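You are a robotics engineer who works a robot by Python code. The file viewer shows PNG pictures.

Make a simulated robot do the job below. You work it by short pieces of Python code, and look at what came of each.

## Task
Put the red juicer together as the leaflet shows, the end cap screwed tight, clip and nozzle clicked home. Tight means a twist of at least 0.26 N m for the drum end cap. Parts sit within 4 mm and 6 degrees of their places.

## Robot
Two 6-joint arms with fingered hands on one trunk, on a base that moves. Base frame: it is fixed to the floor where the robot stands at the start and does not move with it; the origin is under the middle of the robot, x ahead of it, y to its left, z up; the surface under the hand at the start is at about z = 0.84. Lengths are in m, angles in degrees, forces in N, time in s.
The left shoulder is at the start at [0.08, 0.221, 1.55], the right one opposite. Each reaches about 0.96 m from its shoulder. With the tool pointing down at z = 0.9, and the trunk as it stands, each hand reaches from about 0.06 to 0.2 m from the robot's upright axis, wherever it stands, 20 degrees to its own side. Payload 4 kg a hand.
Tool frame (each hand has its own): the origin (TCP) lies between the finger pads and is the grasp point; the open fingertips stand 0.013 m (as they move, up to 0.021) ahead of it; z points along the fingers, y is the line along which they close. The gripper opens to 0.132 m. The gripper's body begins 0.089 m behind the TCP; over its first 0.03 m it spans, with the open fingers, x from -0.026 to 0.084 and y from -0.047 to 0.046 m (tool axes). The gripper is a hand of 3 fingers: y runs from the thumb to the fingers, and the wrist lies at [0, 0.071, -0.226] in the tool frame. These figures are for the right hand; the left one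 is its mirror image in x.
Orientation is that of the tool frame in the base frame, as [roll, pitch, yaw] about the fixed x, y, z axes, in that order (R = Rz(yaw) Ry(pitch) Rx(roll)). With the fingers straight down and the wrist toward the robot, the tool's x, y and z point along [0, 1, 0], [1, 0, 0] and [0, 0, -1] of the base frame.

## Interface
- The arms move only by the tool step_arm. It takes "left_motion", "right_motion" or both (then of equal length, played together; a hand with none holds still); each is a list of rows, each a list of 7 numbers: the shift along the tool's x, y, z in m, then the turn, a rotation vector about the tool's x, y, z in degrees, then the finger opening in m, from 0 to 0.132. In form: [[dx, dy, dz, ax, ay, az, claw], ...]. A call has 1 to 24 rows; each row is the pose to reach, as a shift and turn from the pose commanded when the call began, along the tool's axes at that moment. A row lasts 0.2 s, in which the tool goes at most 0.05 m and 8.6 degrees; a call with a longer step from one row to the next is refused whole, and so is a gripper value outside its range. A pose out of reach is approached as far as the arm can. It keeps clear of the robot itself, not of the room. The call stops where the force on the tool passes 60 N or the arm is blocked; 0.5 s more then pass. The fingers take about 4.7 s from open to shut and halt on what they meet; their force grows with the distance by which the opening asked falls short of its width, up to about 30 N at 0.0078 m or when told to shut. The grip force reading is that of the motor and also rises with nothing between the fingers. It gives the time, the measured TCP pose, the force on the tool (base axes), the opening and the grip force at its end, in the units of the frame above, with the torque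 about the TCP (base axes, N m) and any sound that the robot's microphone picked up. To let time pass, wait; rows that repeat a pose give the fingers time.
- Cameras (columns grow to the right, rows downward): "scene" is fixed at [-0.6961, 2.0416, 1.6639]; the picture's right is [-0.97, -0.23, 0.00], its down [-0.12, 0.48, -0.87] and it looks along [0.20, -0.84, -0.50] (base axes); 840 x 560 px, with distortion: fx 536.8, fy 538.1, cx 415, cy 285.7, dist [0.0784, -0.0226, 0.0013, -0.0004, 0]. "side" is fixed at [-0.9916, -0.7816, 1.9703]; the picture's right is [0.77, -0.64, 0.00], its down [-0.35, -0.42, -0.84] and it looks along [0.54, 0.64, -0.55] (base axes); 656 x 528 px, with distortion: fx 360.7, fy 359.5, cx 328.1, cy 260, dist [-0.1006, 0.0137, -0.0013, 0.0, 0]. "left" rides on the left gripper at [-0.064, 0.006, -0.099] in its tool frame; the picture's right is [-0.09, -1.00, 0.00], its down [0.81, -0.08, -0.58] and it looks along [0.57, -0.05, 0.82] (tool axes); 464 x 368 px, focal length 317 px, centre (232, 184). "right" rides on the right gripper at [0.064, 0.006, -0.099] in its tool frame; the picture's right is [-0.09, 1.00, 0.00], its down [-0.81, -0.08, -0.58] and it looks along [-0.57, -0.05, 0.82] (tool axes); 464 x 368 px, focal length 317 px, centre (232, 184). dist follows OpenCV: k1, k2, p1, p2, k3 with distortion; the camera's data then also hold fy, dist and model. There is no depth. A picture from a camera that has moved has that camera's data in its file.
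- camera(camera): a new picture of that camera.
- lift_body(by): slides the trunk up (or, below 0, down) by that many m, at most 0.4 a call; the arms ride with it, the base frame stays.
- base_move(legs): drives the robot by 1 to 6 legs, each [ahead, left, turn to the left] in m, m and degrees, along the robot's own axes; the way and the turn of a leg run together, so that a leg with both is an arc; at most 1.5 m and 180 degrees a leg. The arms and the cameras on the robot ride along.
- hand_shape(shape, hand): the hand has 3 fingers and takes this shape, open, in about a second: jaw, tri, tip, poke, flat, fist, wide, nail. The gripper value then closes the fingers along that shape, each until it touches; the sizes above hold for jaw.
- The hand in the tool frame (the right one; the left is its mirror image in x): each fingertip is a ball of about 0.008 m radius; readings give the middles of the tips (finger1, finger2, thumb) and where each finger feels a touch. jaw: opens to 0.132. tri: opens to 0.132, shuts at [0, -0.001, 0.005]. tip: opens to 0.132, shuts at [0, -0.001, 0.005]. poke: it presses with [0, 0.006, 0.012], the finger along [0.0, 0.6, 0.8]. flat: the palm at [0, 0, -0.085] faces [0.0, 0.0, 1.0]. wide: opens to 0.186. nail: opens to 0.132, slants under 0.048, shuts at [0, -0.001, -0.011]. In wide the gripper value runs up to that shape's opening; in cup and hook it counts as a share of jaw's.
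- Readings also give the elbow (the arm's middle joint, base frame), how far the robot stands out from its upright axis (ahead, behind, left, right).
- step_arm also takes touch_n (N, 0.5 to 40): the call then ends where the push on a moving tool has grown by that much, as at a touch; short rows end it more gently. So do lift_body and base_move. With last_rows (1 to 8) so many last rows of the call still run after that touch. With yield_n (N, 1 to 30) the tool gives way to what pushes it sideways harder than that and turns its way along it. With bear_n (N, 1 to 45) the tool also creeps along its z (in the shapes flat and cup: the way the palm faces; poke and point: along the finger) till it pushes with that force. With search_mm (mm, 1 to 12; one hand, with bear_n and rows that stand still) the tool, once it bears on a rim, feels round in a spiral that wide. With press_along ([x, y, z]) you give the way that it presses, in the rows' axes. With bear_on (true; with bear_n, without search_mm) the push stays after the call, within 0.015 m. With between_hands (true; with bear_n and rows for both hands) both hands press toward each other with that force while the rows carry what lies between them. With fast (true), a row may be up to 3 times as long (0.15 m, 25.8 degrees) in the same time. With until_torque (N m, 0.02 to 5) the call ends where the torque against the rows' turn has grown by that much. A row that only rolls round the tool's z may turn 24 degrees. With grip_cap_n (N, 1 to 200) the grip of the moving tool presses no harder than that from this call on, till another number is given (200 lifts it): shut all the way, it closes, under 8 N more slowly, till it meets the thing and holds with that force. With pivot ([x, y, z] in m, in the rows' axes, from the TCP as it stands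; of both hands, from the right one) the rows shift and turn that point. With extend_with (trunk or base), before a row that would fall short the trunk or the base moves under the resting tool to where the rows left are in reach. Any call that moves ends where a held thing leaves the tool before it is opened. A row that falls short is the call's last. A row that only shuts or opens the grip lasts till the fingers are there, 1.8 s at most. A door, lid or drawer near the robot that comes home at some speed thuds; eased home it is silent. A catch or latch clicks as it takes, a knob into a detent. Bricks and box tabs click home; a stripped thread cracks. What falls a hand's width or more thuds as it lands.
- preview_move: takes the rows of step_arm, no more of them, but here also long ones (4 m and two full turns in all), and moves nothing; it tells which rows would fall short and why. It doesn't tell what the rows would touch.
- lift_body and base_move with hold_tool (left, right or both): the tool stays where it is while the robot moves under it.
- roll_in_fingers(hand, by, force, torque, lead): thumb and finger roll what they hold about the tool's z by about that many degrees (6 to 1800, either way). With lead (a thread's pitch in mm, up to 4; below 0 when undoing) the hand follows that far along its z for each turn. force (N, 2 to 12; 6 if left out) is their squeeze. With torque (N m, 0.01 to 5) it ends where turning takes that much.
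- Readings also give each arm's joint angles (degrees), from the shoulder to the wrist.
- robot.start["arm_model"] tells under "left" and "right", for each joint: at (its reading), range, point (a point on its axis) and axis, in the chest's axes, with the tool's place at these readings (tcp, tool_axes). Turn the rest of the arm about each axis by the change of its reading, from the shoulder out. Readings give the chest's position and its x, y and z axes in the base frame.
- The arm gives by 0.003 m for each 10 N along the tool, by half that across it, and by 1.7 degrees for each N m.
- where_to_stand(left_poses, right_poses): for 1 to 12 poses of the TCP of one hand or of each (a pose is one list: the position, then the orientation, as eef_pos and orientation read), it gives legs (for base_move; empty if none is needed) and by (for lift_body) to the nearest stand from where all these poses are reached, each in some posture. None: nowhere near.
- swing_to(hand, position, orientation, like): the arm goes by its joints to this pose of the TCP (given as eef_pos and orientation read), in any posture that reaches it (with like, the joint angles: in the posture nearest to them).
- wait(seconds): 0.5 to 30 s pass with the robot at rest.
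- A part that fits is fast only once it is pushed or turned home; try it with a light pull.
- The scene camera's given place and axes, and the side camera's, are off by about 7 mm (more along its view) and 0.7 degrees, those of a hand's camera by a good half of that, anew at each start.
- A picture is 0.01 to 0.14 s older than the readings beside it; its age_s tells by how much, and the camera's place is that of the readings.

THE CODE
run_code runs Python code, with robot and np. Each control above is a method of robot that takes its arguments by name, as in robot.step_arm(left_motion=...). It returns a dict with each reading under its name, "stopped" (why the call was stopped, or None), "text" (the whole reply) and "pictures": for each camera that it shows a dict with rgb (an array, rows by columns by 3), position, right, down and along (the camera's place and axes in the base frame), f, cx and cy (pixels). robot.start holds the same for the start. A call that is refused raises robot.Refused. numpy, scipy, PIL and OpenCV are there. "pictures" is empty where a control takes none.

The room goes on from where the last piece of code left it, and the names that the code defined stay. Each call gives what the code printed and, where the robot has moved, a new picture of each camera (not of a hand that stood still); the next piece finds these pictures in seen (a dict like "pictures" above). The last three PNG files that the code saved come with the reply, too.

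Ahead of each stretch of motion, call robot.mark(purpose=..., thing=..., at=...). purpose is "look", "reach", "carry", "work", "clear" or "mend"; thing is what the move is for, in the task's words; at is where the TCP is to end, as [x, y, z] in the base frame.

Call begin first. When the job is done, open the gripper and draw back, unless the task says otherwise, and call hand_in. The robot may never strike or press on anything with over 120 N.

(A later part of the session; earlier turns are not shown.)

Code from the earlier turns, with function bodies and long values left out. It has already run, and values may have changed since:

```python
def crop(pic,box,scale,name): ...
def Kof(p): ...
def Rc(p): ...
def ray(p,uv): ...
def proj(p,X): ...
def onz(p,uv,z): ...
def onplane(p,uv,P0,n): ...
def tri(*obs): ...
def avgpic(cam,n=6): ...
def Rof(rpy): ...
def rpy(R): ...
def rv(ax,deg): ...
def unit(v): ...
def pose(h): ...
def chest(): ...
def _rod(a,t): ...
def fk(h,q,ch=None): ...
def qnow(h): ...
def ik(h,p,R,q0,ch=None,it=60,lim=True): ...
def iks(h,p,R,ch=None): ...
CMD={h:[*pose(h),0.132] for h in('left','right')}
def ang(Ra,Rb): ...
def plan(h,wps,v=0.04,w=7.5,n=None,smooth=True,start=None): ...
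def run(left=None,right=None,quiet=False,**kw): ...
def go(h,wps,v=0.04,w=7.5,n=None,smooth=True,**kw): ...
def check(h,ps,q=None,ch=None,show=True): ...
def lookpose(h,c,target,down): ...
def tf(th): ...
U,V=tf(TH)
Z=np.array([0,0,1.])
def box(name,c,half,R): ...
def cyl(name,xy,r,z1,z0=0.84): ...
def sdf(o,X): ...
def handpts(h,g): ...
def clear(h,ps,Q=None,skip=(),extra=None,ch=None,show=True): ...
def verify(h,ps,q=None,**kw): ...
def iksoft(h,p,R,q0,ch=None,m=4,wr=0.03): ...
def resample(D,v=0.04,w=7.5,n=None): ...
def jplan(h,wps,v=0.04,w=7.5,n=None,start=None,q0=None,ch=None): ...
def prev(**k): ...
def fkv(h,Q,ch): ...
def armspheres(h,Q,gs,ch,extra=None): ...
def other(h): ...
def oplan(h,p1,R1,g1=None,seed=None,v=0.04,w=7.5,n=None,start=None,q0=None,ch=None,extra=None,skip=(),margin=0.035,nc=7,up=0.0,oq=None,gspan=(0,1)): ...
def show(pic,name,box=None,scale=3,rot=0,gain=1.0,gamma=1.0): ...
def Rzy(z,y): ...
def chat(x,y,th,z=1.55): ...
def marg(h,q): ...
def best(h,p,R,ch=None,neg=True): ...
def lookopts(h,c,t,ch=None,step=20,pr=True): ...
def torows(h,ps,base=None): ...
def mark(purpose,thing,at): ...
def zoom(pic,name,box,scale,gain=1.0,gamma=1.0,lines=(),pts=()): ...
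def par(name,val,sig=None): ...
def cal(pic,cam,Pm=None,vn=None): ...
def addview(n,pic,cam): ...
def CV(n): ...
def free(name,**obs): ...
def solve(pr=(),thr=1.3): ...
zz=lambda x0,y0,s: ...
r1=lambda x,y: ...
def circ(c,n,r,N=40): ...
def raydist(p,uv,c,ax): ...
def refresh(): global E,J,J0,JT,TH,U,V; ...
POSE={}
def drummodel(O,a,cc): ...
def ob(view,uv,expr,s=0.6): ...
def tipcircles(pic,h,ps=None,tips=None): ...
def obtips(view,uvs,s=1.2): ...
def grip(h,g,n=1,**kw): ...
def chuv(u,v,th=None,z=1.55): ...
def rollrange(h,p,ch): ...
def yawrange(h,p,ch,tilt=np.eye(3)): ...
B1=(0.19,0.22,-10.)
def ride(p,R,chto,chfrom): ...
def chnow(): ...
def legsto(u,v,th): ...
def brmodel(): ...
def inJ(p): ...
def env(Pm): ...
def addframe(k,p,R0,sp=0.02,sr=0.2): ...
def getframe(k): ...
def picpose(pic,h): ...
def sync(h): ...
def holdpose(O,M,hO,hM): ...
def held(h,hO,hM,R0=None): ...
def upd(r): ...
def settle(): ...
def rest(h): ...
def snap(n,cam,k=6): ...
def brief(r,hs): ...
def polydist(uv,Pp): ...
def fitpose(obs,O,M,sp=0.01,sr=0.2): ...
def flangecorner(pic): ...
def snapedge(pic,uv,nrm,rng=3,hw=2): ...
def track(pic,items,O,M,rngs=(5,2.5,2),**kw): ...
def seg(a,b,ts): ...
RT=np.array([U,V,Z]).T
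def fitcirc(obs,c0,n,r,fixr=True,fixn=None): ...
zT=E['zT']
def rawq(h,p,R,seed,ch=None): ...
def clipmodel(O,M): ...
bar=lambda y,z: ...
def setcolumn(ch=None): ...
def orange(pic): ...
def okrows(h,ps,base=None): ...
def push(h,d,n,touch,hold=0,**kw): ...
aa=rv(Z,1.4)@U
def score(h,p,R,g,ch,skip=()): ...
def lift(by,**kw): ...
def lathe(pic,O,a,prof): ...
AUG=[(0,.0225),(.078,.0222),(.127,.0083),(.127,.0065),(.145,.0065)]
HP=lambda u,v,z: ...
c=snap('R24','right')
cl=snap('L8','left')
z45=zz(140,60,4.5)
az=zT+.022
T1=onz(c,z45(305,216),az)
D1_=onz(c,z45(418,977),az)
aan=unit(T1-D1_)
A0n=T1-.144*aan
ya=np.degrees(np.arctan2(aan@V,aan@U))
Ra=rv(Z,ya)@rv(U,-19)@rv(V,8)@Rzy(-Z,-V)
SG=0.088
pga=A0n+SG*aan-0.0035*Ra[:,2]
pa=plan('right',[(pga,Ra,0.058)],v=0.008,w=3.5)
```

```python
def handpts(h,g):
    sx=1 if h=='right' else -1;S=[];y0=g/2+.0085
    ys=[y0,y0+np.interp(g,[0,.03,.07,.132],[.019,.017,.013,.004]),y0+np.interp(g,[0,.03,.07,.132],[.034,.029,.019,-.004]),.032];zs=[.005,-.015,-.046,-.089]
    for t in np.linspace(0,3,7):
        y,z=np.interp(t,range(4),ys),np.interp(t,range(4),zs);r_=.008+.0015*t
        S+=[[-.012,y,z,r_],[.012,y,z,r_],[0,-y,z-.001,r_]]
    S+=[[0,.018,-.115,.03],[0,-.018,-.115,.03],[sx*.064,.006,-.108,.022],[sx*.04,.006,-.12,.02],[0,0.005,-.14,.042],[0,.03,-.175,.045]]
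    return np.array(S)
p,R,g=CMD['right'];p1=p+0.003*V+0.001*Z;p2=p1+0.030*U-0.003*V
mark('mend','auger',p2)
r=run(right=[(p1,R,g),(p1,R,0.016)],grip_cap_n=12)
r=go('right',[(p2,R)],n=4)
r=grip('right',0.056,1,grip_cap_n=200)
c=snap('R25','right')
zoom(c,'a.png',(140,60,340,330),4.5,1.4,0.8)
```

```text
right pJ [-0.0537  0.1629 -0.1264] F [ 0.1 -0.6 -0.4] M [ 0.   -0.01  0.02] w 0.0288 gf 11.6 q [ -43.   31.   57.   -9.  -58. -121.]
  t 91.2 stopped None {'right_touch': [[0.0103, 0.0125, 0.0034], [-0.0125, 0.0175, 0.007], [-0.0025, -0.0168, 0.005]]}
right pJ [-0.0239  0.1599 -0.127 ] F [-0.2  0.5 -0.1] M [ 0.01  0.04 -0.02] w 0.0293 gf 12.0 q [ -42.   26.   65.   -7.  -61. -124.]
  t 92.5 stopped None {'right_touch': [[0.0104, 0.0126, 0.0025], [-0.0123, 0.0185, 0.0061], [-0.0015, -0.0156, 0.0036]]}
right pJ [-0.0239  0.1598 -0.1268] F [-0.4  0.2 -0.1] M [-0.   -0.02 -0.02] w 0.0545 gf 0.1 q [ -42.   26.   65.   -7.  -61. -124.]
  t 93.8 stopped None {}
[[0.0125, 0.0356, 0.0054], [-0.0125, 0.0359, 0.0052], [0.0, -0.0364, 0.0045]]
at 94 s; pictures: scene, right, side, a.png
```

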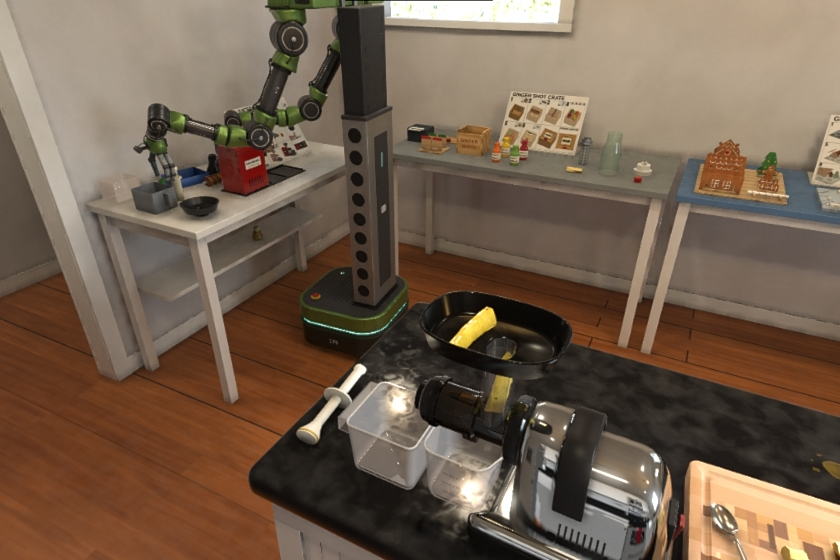

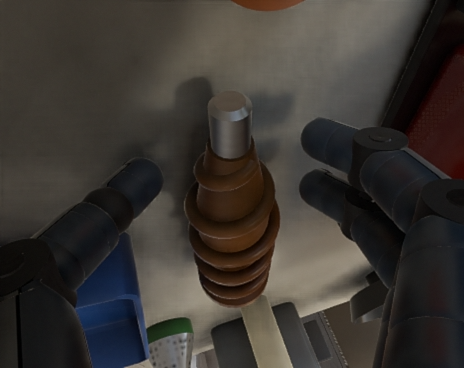

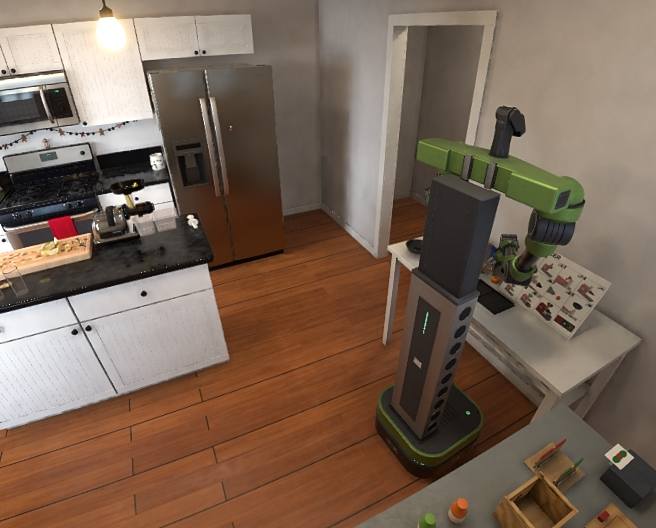

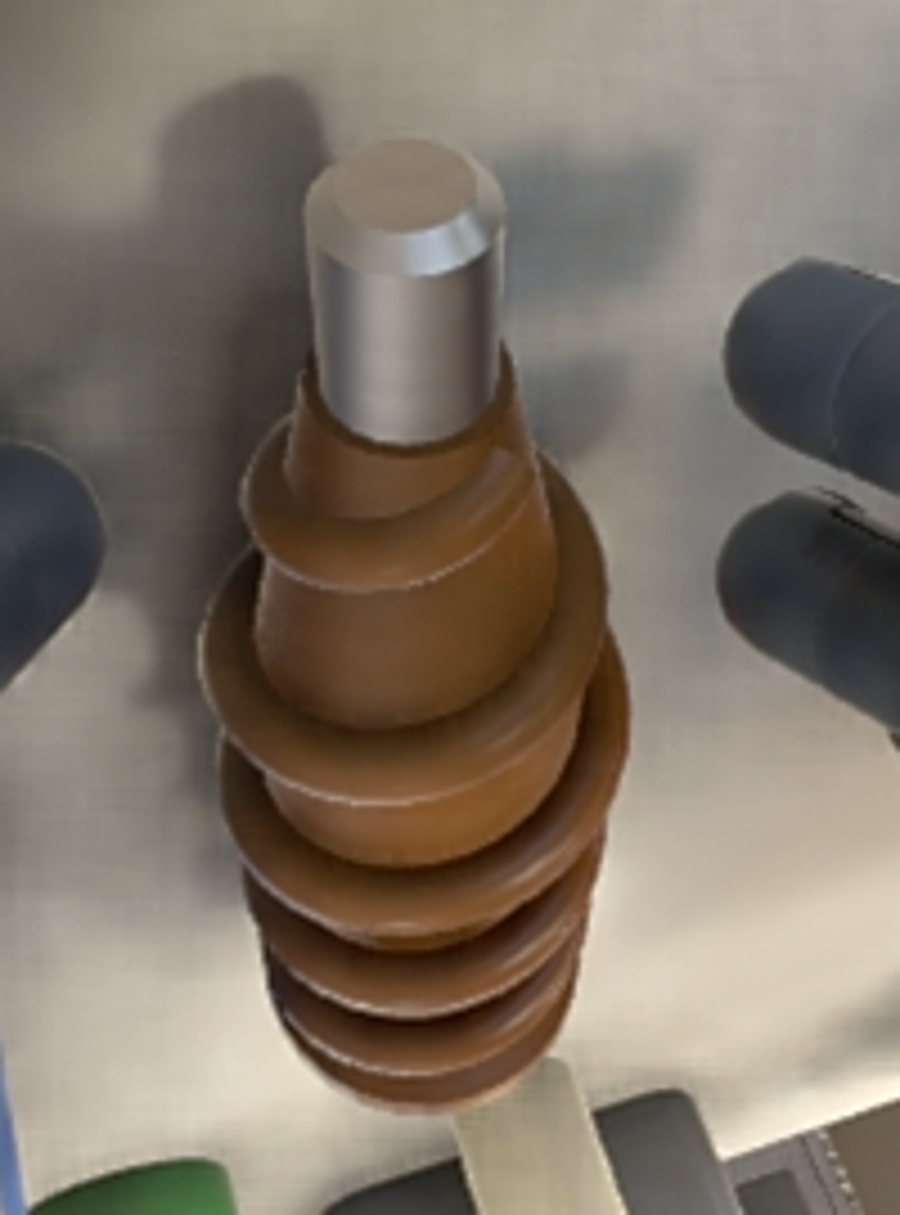

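```python
T1=onz(c,z45(405,186),az);D1_=onz(c,z45(423,965),az);aan=unit(T1-D1_);ya=np.degrees(np.arctan2(aan@V,aan@U));print(inJ(T1),inJ(D1_),np.linalg.norm(T1-D1_),ya)
A0n=T1-.144*aan
print('blue corner',inJ(onz(c,(138,297),zT+.035)))
sync('right')
for lean,roll in[(3,-17),(5,-17),(7,-17),(5,-19)]:
    Ra=rv(Z,ya)@rv(U,roll)@rv(V,lean)@Rzy(-Z,-V);SG=0.089
    pga=A0n+SG*aan-0.004*Ra[:,2]
    pa=plan('right',[(pga,Ra,0.056)],v=0.008,w=3.5);print(lean,roll);verify('right',pa);
```

```text
[ 0.01    0.1562 -0.1297] [-0.1369  0.1637 -0.1297] 0.14709310093790084 -2.932296250438375
blue corner [-0.0882  0.2163 -0.1167]
3 -17
rows 7 maxerr 0.0000 at 5 qmin [ -46.   28.   36.  -19.  -65. -123.] qmax [ -42.   44.   62.   -8.  -61. -119.] end [ -46.   44.   36.  -19.  -65. -119.] maxstep 6.0
clear {'table': (0.005, 1, 'fing'), 'motor': (0.042, 0, 'fing'), 'leaflet': (0.019, 0, 'body'), 'cap': (0.009, 0, 'fing'), 'nozzle': (0.042, 0, 'fing'), 'drum': (0.036, 1, 'fore'), 'chute': (0.008, 5, 'fore'), 'blue': (0.018, 6, 'fing')}
5 -17
rows 6 maxerr 0.0000 at 4 qmin [ -46.   28.   40.  -17.  -65. -123.] qmax [ -42.   42.   61.   -8.  -61. -119.] end [ -46.   42.   40.  -17.  -65. -119.] maxstep 5.0
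clear {'table': (0.005, 1, 'fing'), 'motor': (0.042, 0, 'fing'), 'leaflet': (0.019, 0, 'body'), 'cap': (0.009, 0, 'fing'), 'nozzle': (0.042, 0, 'fing'), 'drum': (0.036, 1, 'fore'), 'chute': (0.008, 5, 'fore'), 'blue': (0.019, 5, 'fing')}
7 -17
rows 6 maxerr 0.0000 at 4 qmin [ -46.   28.   43.  -16.  -65. -123.] qmax [ -42.   40.   61.   -8.  -61. -119.] end [ -46.   40.   43.  -16.  -65. -119.] maxstep 5.0
clear {'table': (0.005, 2, 'fing'), 'motor': (0.042, 1, 'fing'), 'leaflet': (0.019, 0, 'body'), 'cap': (0.009, 0, 'fing'), 'nozzle': (0.042, 0, 'fing'), 'drum': (0.036, 1, 'fore'), 'chute': (0.009, 5, 'fore'), 'blue': (0.02, 5, 'fing')}
5 -19
rows 6 maxerr 0.0000 at 4 qmin [ -45.   28.   37.  -16.  -65. -123.] qmax [ -42.   43.   61.   -8.  -61. -120.] end [ -45.   43.   37.  -16.  -65. -120.] maxstep 6.0
clear {'table': (0.004, 4, 'fing'), 'motor': (0.042, 0, 'fing'), 'leaflet': (0.019, 0, 'body'), 'cap': (0.009, 0, 'fing'), 'nozzle': (0.042, 0, 'fing'), 'drum': (0.037, 1, 'fore'), 'chute': (0.015, 4, 'fore'), 'blue': (0.019, 5, 'fing')}
at 94 s; pictures: none, as the robot has not moved
```

```python
mark('reach','auger',pga)
r=run(right=pa,touch_n=4);p,R=rest('right');print(RT.T@(p-pga))
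if not r['stopped']:
    r=grip('right',0.020,2)
    c=snap('R26','right');p,R=POSE['R26'];Ma=np.array([aan,np.cross(Z,aan),Z]).T;hO,hM=R.T@(A0n-p),R.T@Ma
    zoom(c,'a.png',(140,0,340,300),4,1.4,0.8,lathe(c,A0n,aan,AUG))
    p,R,g=CMD['right'];mark('carry','auger',J(.23,0,0))
    r=run(right=[(p+d*Z,R,g) for d in(.005,.018,.036)])
    c=snap('R27','right');p,R=POSE['R27'];O,M=p+R@hO,R@hM
    zoom(c,'b.png',(140,0,340,300),4,1.4,0.8,lathe(c,O,M[:,0],AUG))
```

```text
right pJ [-0.0444  0.1613 -0.1239] F [-0.   0.4  0.1] M [ 0.01  0.   -0.01] w 0.0549 gf 0.0 q [ -46.   42.   41.  -16.  -67. -120.]
  t 95.6 stopped None {}
[-0.0008  0.0006  0.0018]
right pJ [-0.0443  0.1613 -0.1244] F [ 0.2  0.1 -0. ] M [ 0.02 -0.03 -0.04] w 0.0377 gf 30.1 q [ -46.   42.   41.  -16.  -67. -120.]
  t 96.7 stopped None {'right_touch': [[0.0103, 0.02, 0.0048], [-0.0105, 0.0244, 0.0059], [-0.0023, -0.0202, 0.0027]]}
[[0.0123, 0.024, 0.0051], [-0.0123, 0.0294, 0.0063], [-0.0005, -0.0246, 0.0037]]
right pJ [-0.0434  0.1605 -0.0884] F [ 0.7  0.7 -2.1] M [-0.02 -0.06 -0.01] w 0.0377 gf 30.4 q [ -46.   40.   50.  -15.  -74. -122.]
  t 97.9 stopped None {'right_touch': [[0.0099, 0.0201, 0.0054], [-0.0117, 0.0237, 0.0063], [-0.0023, -0.02, 0.0028]]}
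at 98 s; pictures: scene, right, side, a.png, b.png
```

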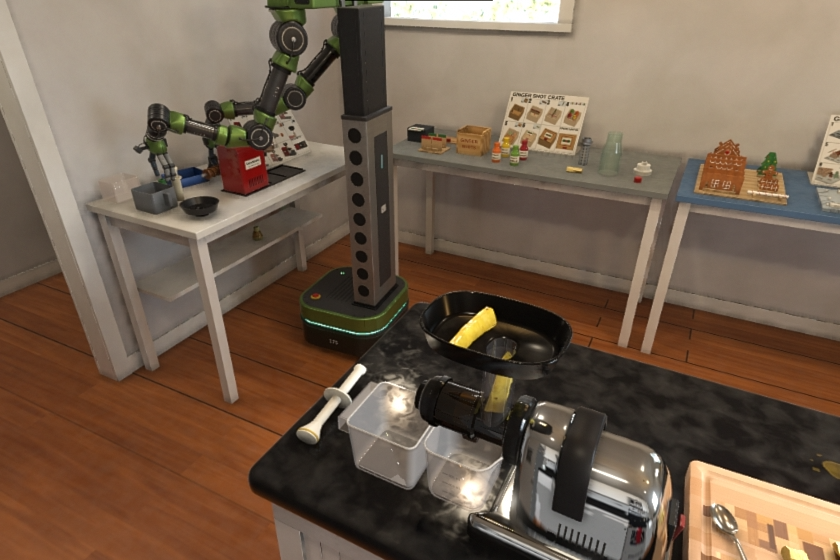

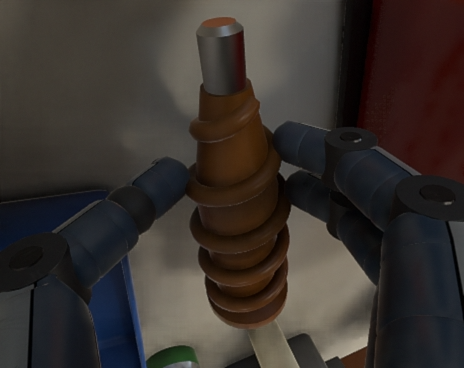

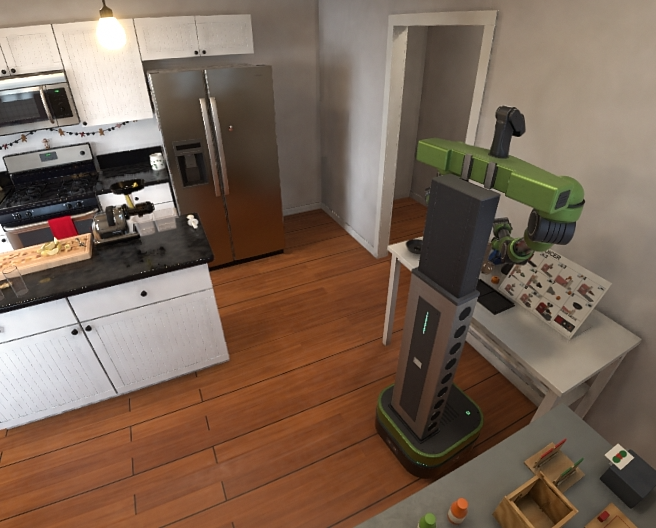

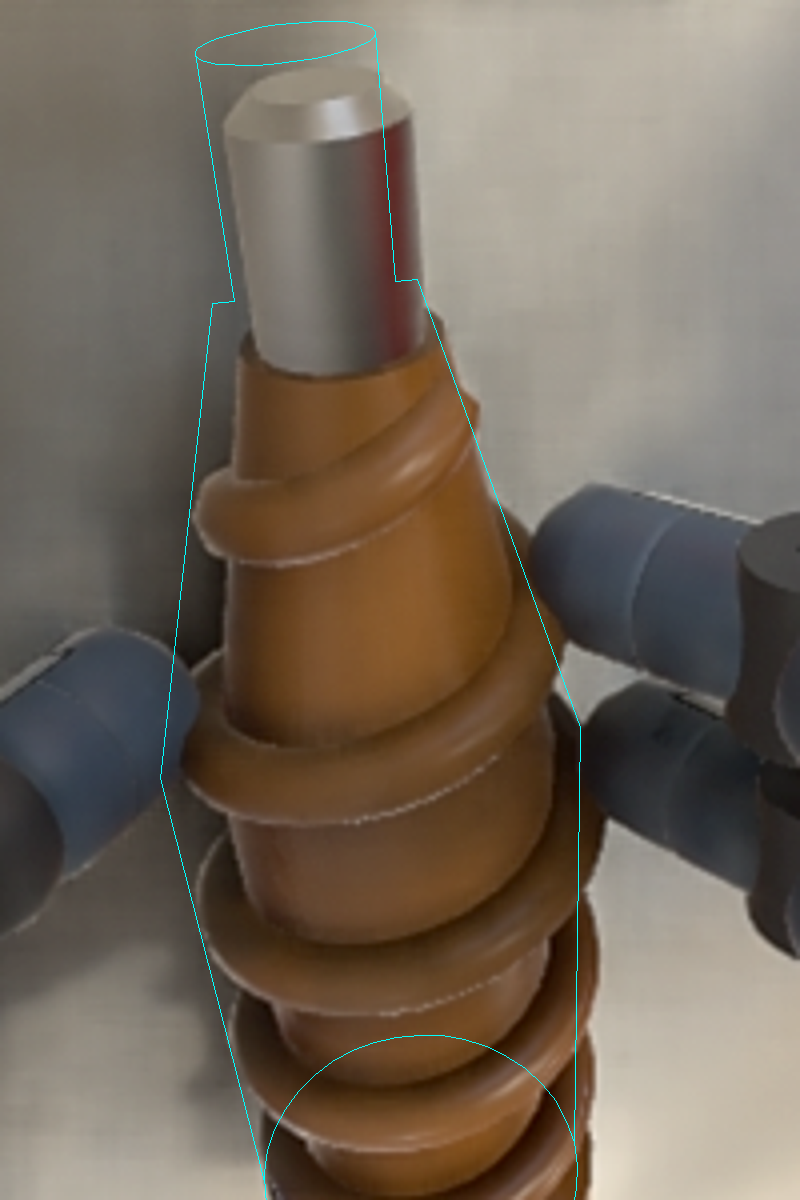

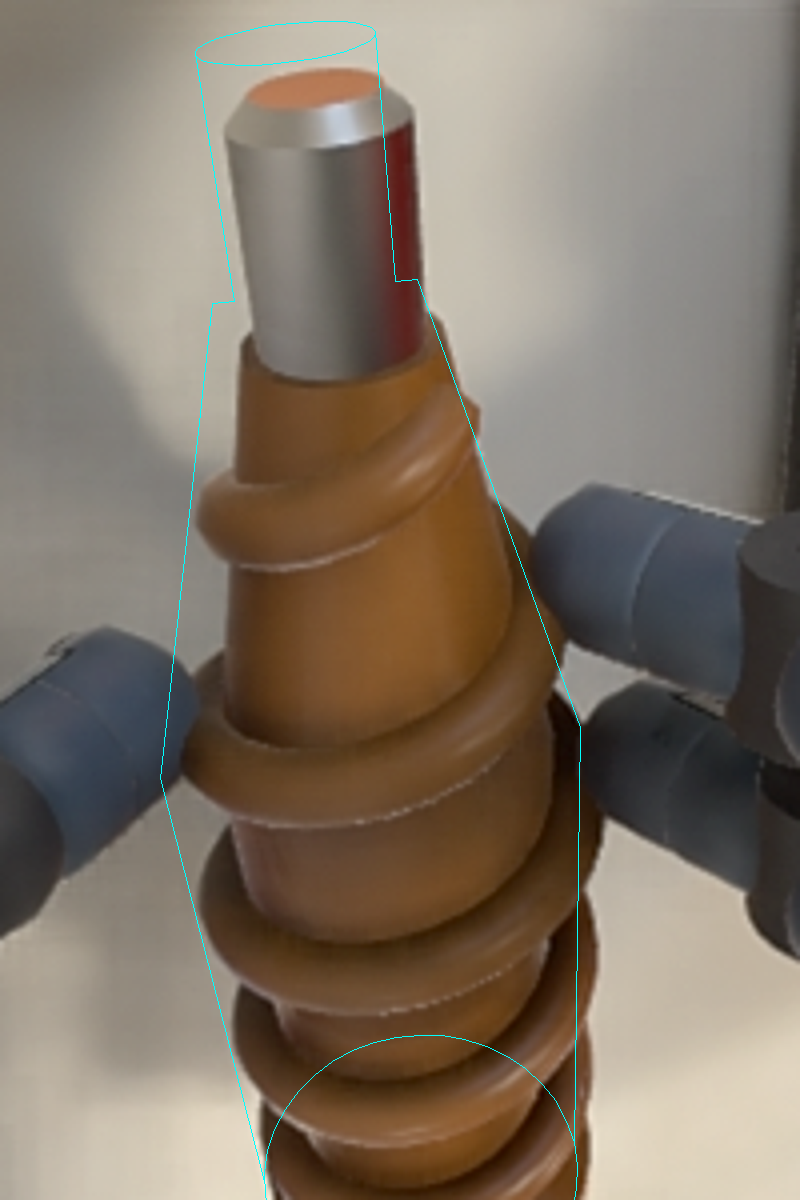

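```python
z4=zz(140,0,4);p6,R6=POSE['R26'];c6=CV('R26')
T1=onz(c6,z4(313,84),az);print(inJ(T1),[raydist(c6,z4(*uv),A0n,aan) for uv in[(222,130),(414,112),(197,905),(607,815),(229,1030),(599,965)]])
hO=hO+np.array([-.002,.0015,0])
HA=np.array([[*(hO+hM@[s,0,0]),r_] for s,r_ in[(-.018,.01),(.01,.028),(.04,.025),(.07,.024),(.14,.008)]])
HP=lambda u,v,z:holdpose(J(u,v,z),RT,hO,hM)
pb=oplan('right',*HP(.140,0,0.002),extra=HA,margin=.03,v=.03,w=5)
for p,R,g in pb[::2]: print(inJ(p),RT.T@(R@hM)[:,0])
```

```text
[ 0.008   0.1546 -0.1297] [(-0.0054, 0.1398), (0.0088, 0.1396), (-0.0214, 0.0631), (0.0246, 0.0707), (-0.0214, 0.0409), (0.0244, 0.0464)]
rows 15 maxerr 0.0000 at 2 qmin [ -45.   -5.   52.  -20. -106. -143.] qmax [ -31.   39.  130.  -10.  -76. -124.] end [ -34.   -5.  130.  -10. -106. -143.] maxstep 10.0
clear {'table': (0.042, 0, 'held'), 'motor': (0.029, 6, 'held'), 'leaflet': (0.029, 6, 'fing'), 'cap': (0.029, 0, 'fing'), 'nozzle': (0.041, 0, 'held'), 'bracket': (0.037, 4, 'fing'), 'drum': (0.012, 14, 'held'), 'chute': (0.025, 0, 'fore'), 'blue': (0.042, 0, 'held')}
[-0.0367  0.159  -0.0798] [ 0.9984 -0.0558  0.0003]
[-0.0003  0.1456 -0.0446] [ 0.9967 -0.0798  0.0117]
[ 0.0417  0.1252 -0.012 ] [ 0.9924 -0.121   0.0235]
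[0.0901 0.1073 0.0109] [ 0.9878 -0.153   0.0276]
[0.1454 0.095  0.014 ] [ 0.9883 -0.1506  0.0252]
[0.1995 0.0781 0.01  ] [ 0.9908 -0.1339  0.0208]
[0.2373 0.0392 0.0077] [ 0.9962 -0.0861  0.0146]
[0.2306 0.0033 0.0064] [1. 0. 0.]
at 98 s; pictures: none, as the robot has not moved
```

```python
r=run(right=pb)
c=snap('R28','right');p,R=POSE['R28'];O,M=p+R@hO,R@hM;held('right',hO,hM);print(inJ(CMD['right'][0])-inJ(p))
MO=J(.101,.0005,-.001)
zoom(c,'a.png',(120,0,360,368),4,1.4,0.8,lathe(c,O,M[:,0],AUG)+[circ(MO,U,.032)])
S3=cal(avgpic('scene',6),'scene');zoom(S3,'b.png',(240,125,320,185),12,1.3,0.8,lathe(S3,O,M[:,0],AUG)+[circ(MO,U,.032)])
```

```text
right pJ [0.2305 0.0049 0.0079] F [-0.1 -0.3 -1.6] M [ 0.05 -0.06  0.01] w 0.0372 gf 30.5 q [ -35.   -5.  130.  -11. -106. -143.]
  t 101.4 stopped None {'right_touch': [[0.0091, 0.0183, 0.005], [-0.0116, 0.0237, 0.0064], [-0.0021, -0.0203, 0.0027]]}
held at [0.1424 0.0011 0.0039] rot [ 0.06 -0.18  0.07] F [-0.1 -0.3 -1.6] M [ 0.05 -0.06  0.01]
[-0.0024 -0.0012 -0.0022]
at 101 s; pictures: scene, right, side, a.png, b.png
```

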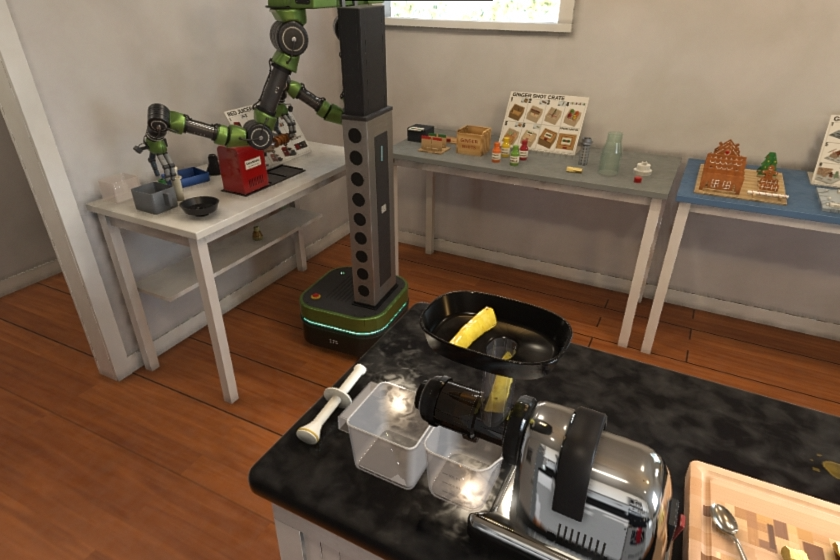

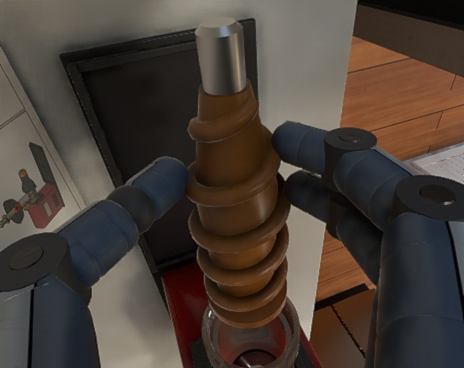

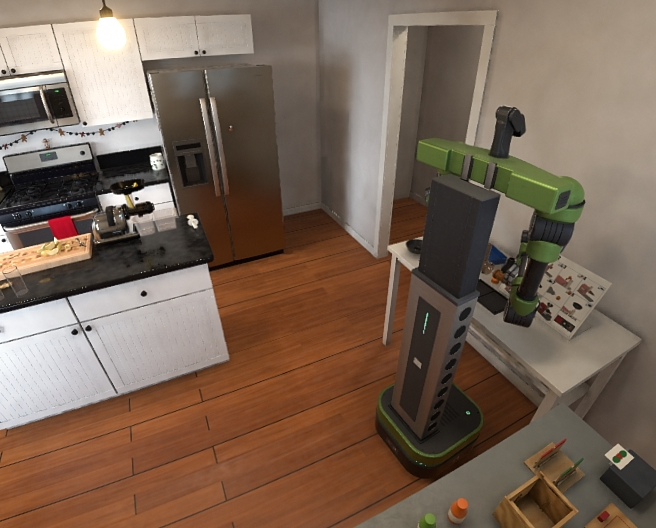

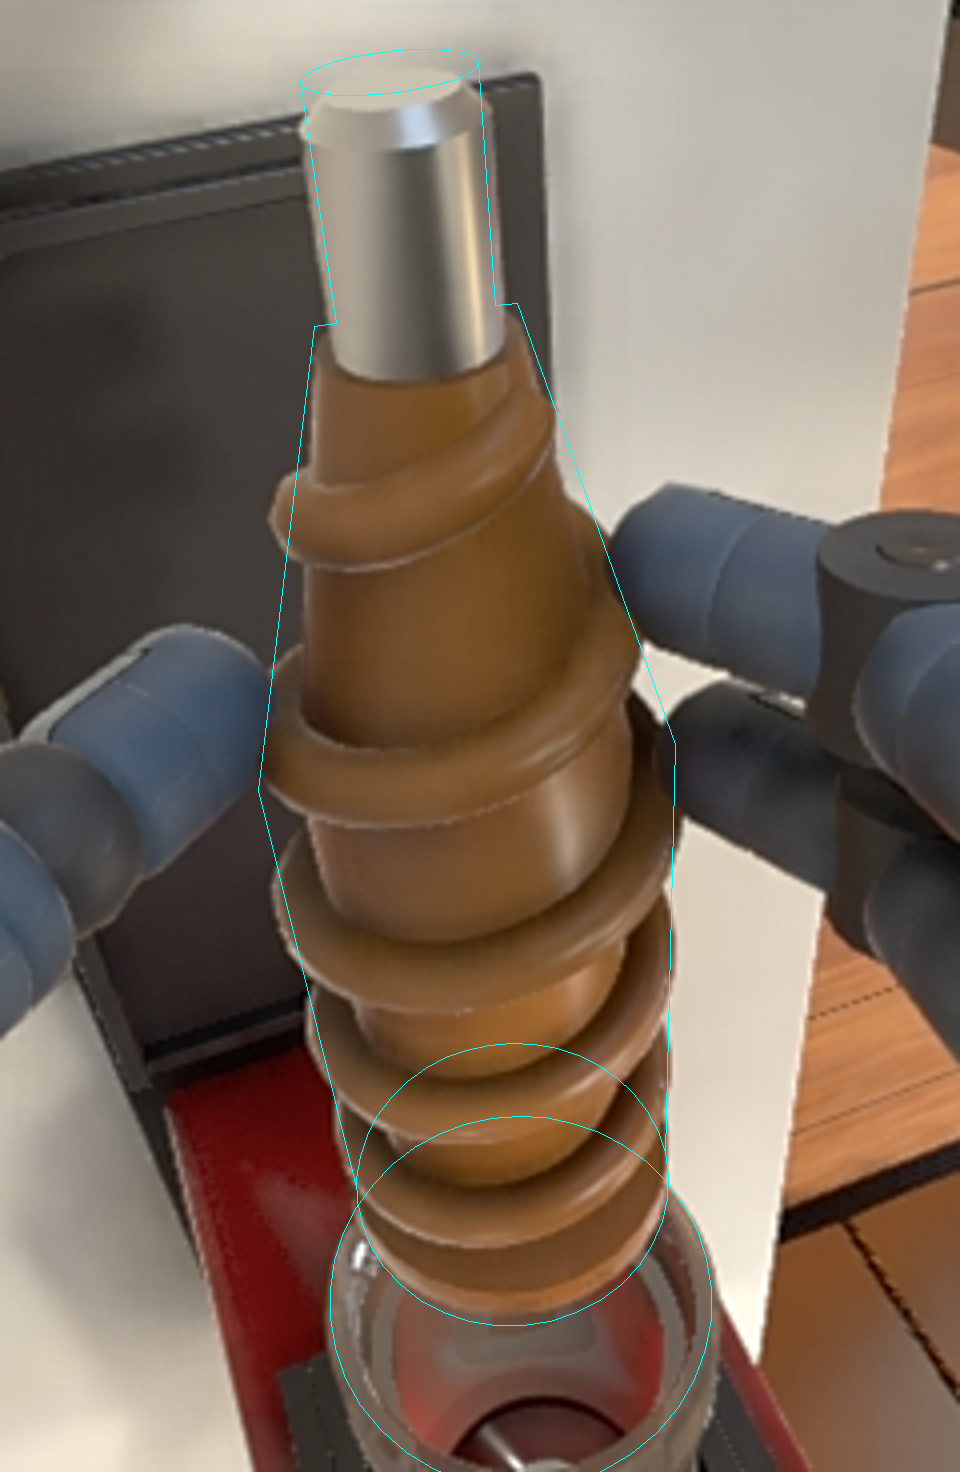

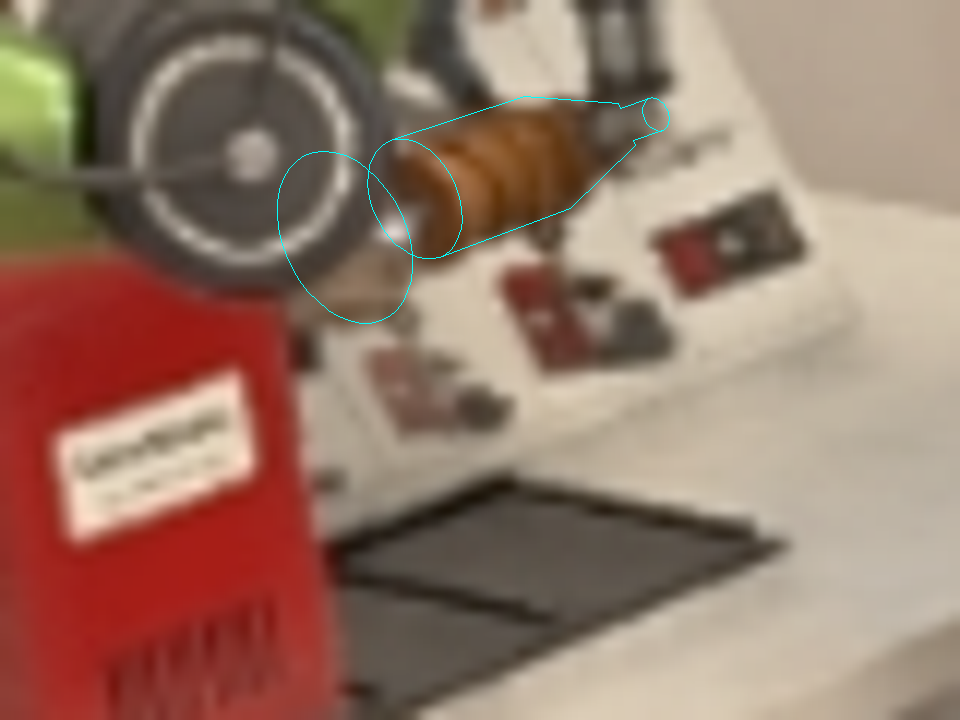

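```python
sync('right');HP=lambda u,v,z:holdpose(J(u,v,z),rv(V,0.7)@RT,hO,hM)
pa=plan('right',[HP(.115,0,.0007)],n=5,smooth=False);pa+=plan('right',[HP(.035,0,.0007)],n=16,smooth=False,start=pa[-1]);verify('right',pa)
mark('carry','auger',pa[-1][0])
r=run(right=pa,touch_n=3)
c=snap('R29','right');p,R=POSE['R29'];O,M=p+R@hO,R@hM;held('right',hO,hM)
zoom(c,'a.png',(120,0,360,368),4,1.4,0.8,lathe(c,O,M[:,0],AUG)+[circ(MO,U,.032)])
```

```text
rows 21 maxerr 0.0000 at 1 qmin [ -46.   -4.  117.  -14. -106. -143.] qmax [ -35.    6.  129.  -11. -105. -132.] end [ -46.    6.  117.  -14. -106. -132.] maxstep 1.0
clear {'drum': (0.005, 20, 'fing'), 'chute': (0.037, 20, 'fing')}
right pJ [0.1726 0.0038 0.0024] F [ 2.8 -0.5 -1.5] M [ 0.01 -0.1  -0.04] w 0.0373 gf 29.4 q [ -42.    0.  124.  -12. -106. -136.]
  t 104.6 stopped stopped in row 13 (right hand): the force on the tool changed by as much as was asked; the commanded pose now lies on the row's line, as far along as the tool got {'right_touch': [[0.0096, 0.0189, 0.0049], [-0.0106, 0.023, 0.0055], [-0.0023, -0.0209, 0.0037]]}
held at [ 0.0837 -0.0009  0.    ] rot [-0.24  0.55 -0.03] F [ 2.8 -0.5 -1.5] M [ 0.01 -0.1  -0.04]
at 105 s; pictures: scene, right, side, a.png
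```

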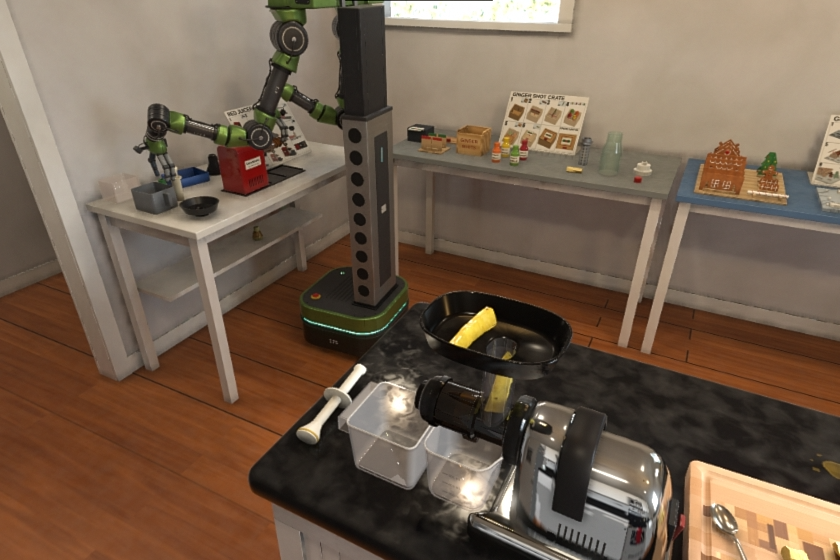

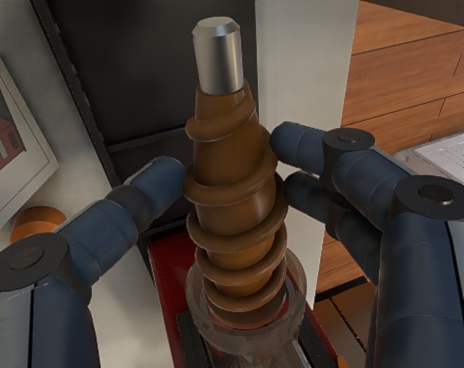

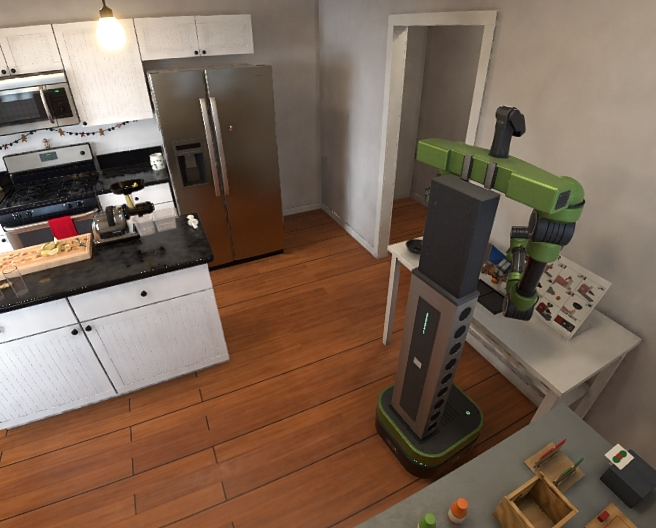

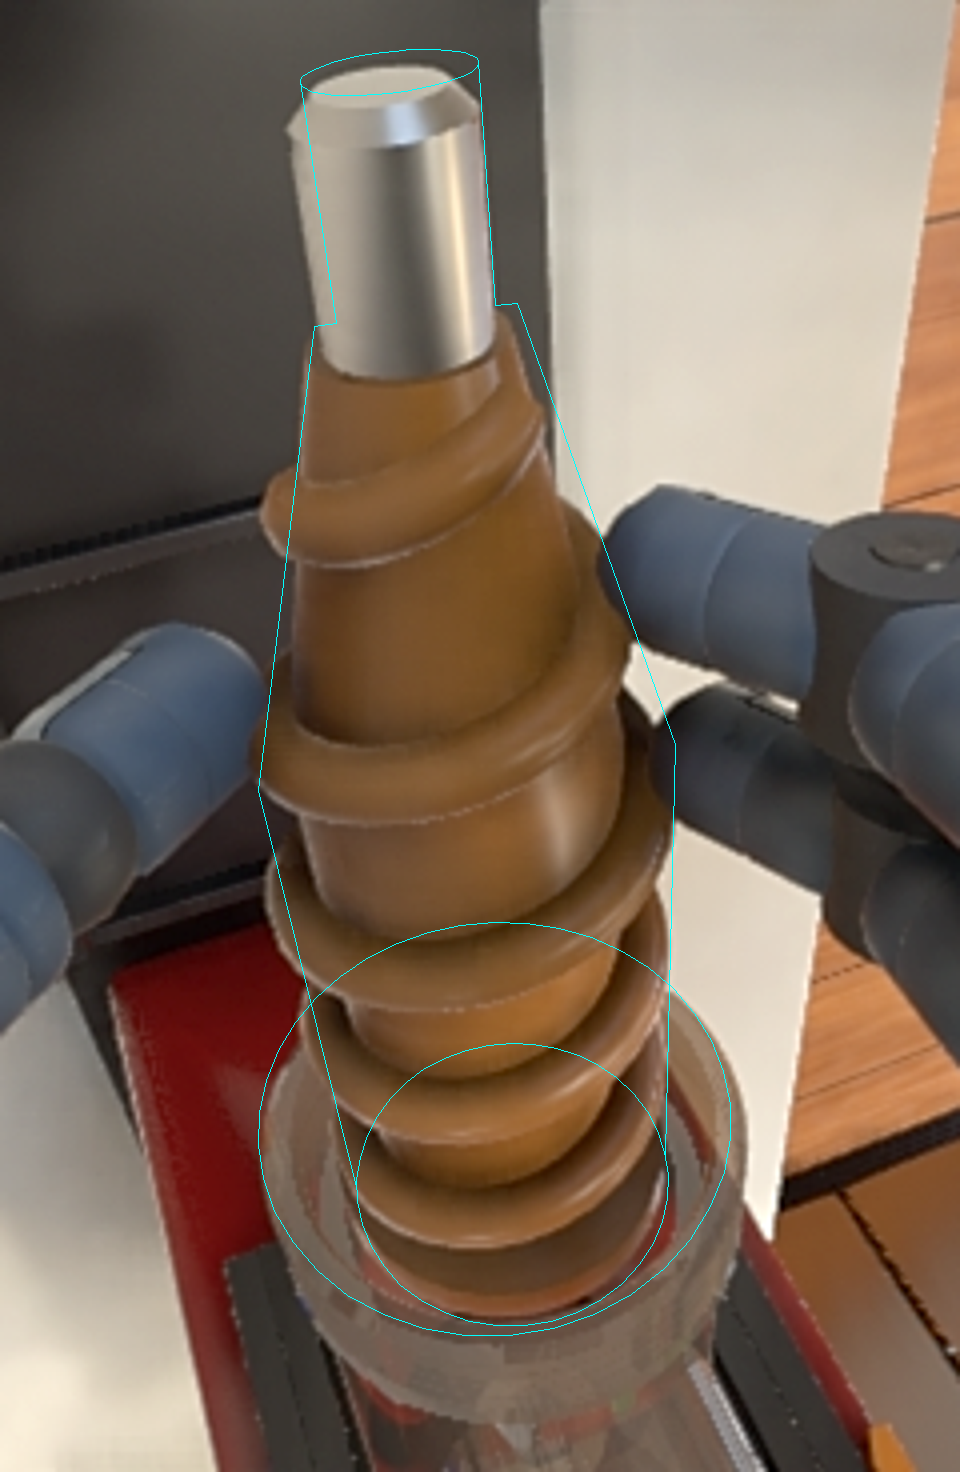

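```python
p,R,g=CMD['right'];p1=p+0.001*U-0.0022*V+0.0017*Z
pa=plan('right',[(p1,R)],n=2,smooth=False);pa+=plan('right',[(p1-0.0495*U,R)],n=11,smooth=False,start=pa[-1])
r=run(right=pa,touch_n=4)
c=snap('R30','right');p,R=POSE['R30'];O,M=p+R@hO,R@hM;held('right',hO,hM)
zoom(c,'a.png',(120,0,360,368),4,1.4,0.8,lathe(c,O,M[:,0],AUG)+[circ(MO,U,.032)])
```

```text
right pJ [ 0.174  -0.0013  0.0041] F [ 3.7  0.8 -1.2] M [-0.02 -0.07 -0.05] w 0.0373 gf 29.8 q [ -42.    0.  125.  -13. -106. -136.]
  t 106.0 stopped stopped in row 4 (right hand): the force on the tool changed by as much as was asked; the commanded pose now lies on the row's line, as far along as the tool got {'right_touch': [[0.0095, 0.0178, 0.0044], [-0.0111, 0.0232, 0.0055], [-0.0022, -0.0214, 0.0038]]}
held at [ 0.0827 -0.0036  0.0019] rot [-0.1   0.64  0.02] F [ 3.7  0.8 -1.2] M [-0.02 -0.07 -0.05]
at 106 s; pictures: scene, right, side, a.png
```

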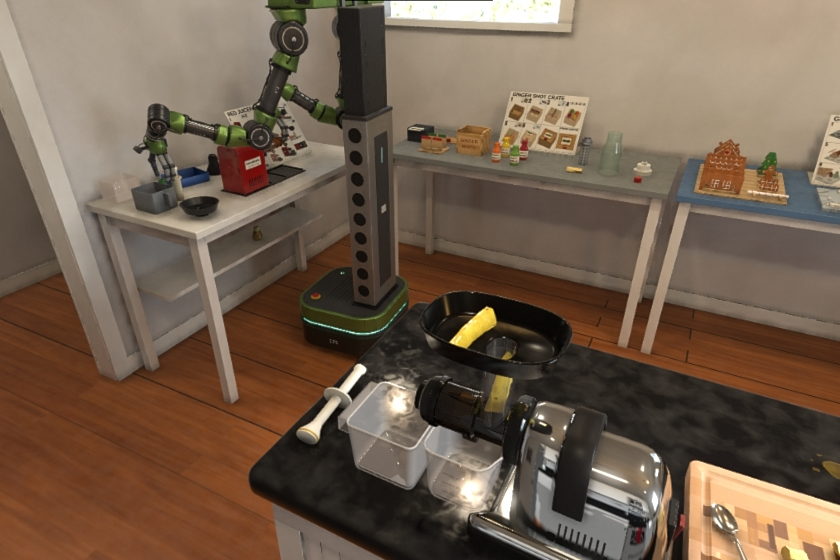

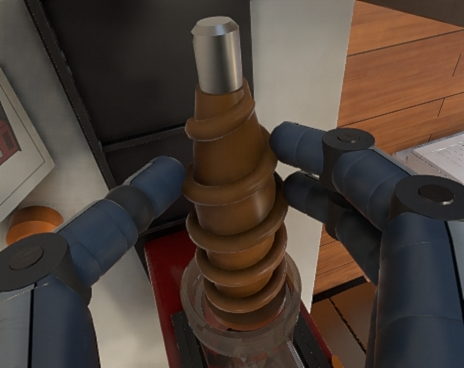

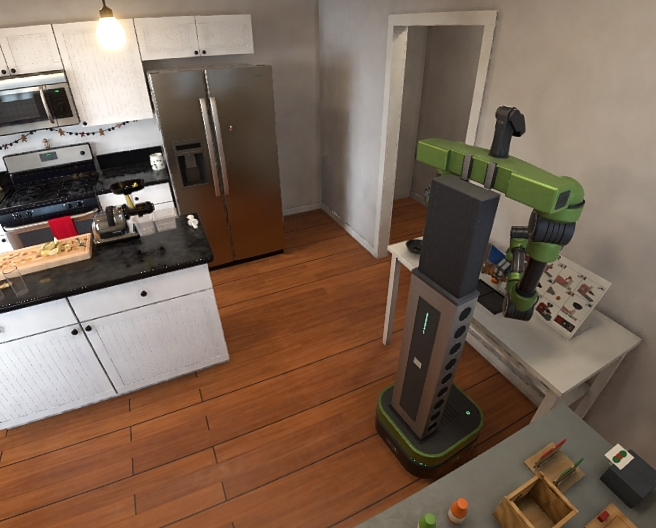

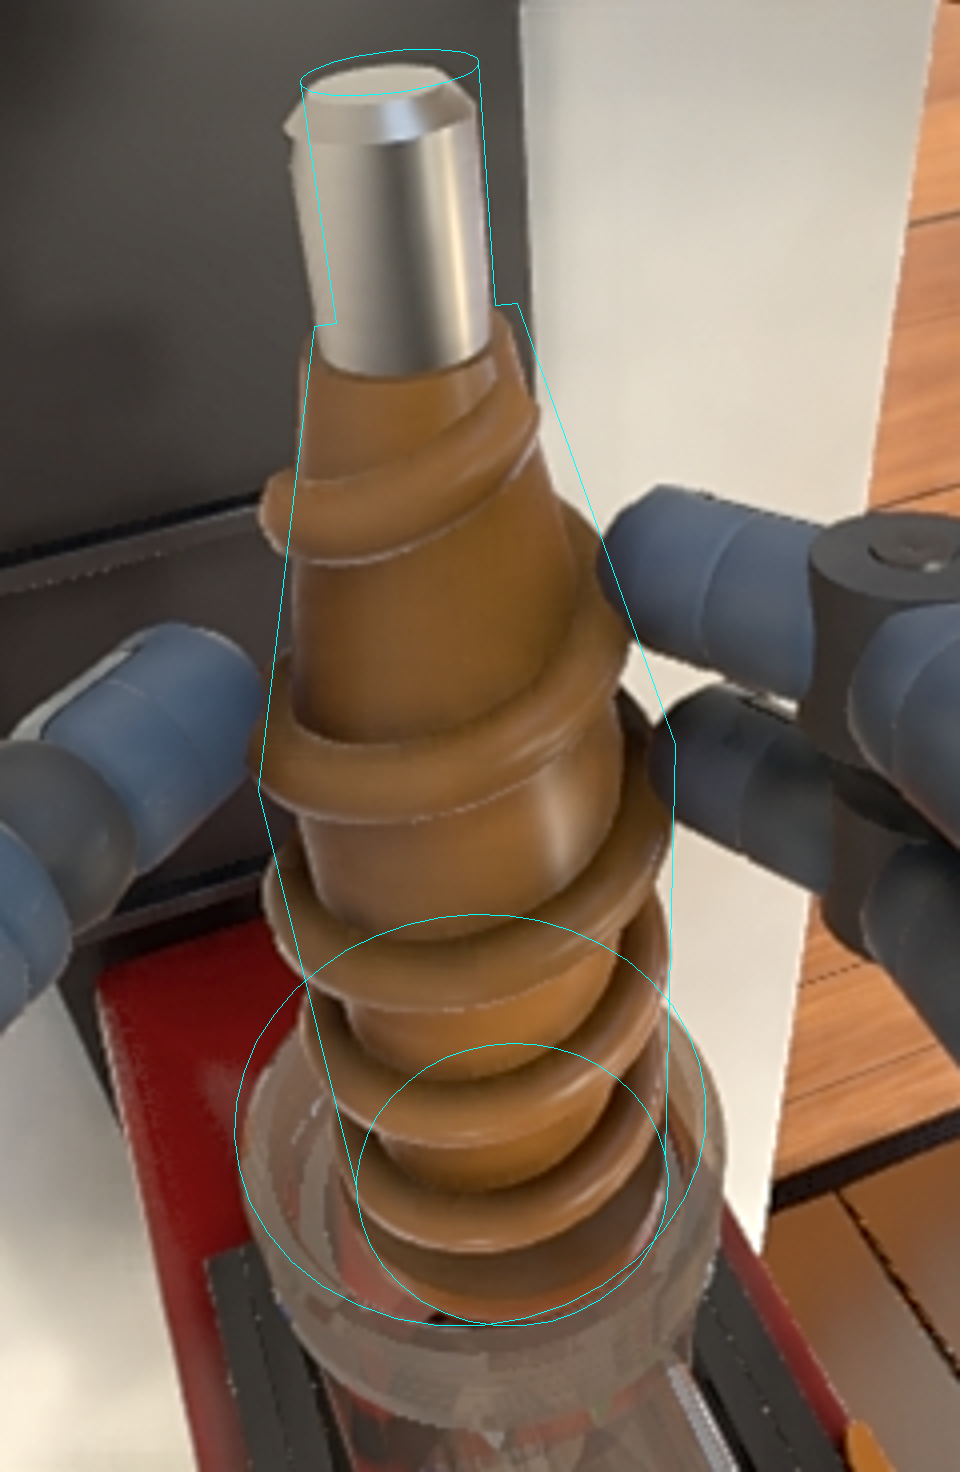

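```python
def wrench(h,n=4):
    F=[];Mm=[]
    for i in range(n):
        r=upd(robot.wait(seconds=0.5));F.append(r[h+'_mean force']);Mm.append(r[h+'_moment'])
    print('F',(RT.T@np.mean(F,0)).round(2),'M',(RT.T@np.mean(Mm,0)).round(3));return RT.T@np.mean(F,0),RT.T@np.mean(Mm,0)
wrench('right');c=snap('R30','right',12);p,R=POSE['R30'];print('tcp rel disc',RT.T@(p-(p+R@hO)))
zoom(c,'a.png',(170,235,315,368),9,1.8,0.8)
zoom(CV('R29'),'b.png',(170,235,315,368),9,1.8,0.8)
```

```text
F [ 1.88  0.37 -1.66] M [ 0.021 -0.072  0.005]
tcp rel disc [0.0907 0.0033 0.0034]
at 108 s; pictures: scene, side, a.png, b.png
```

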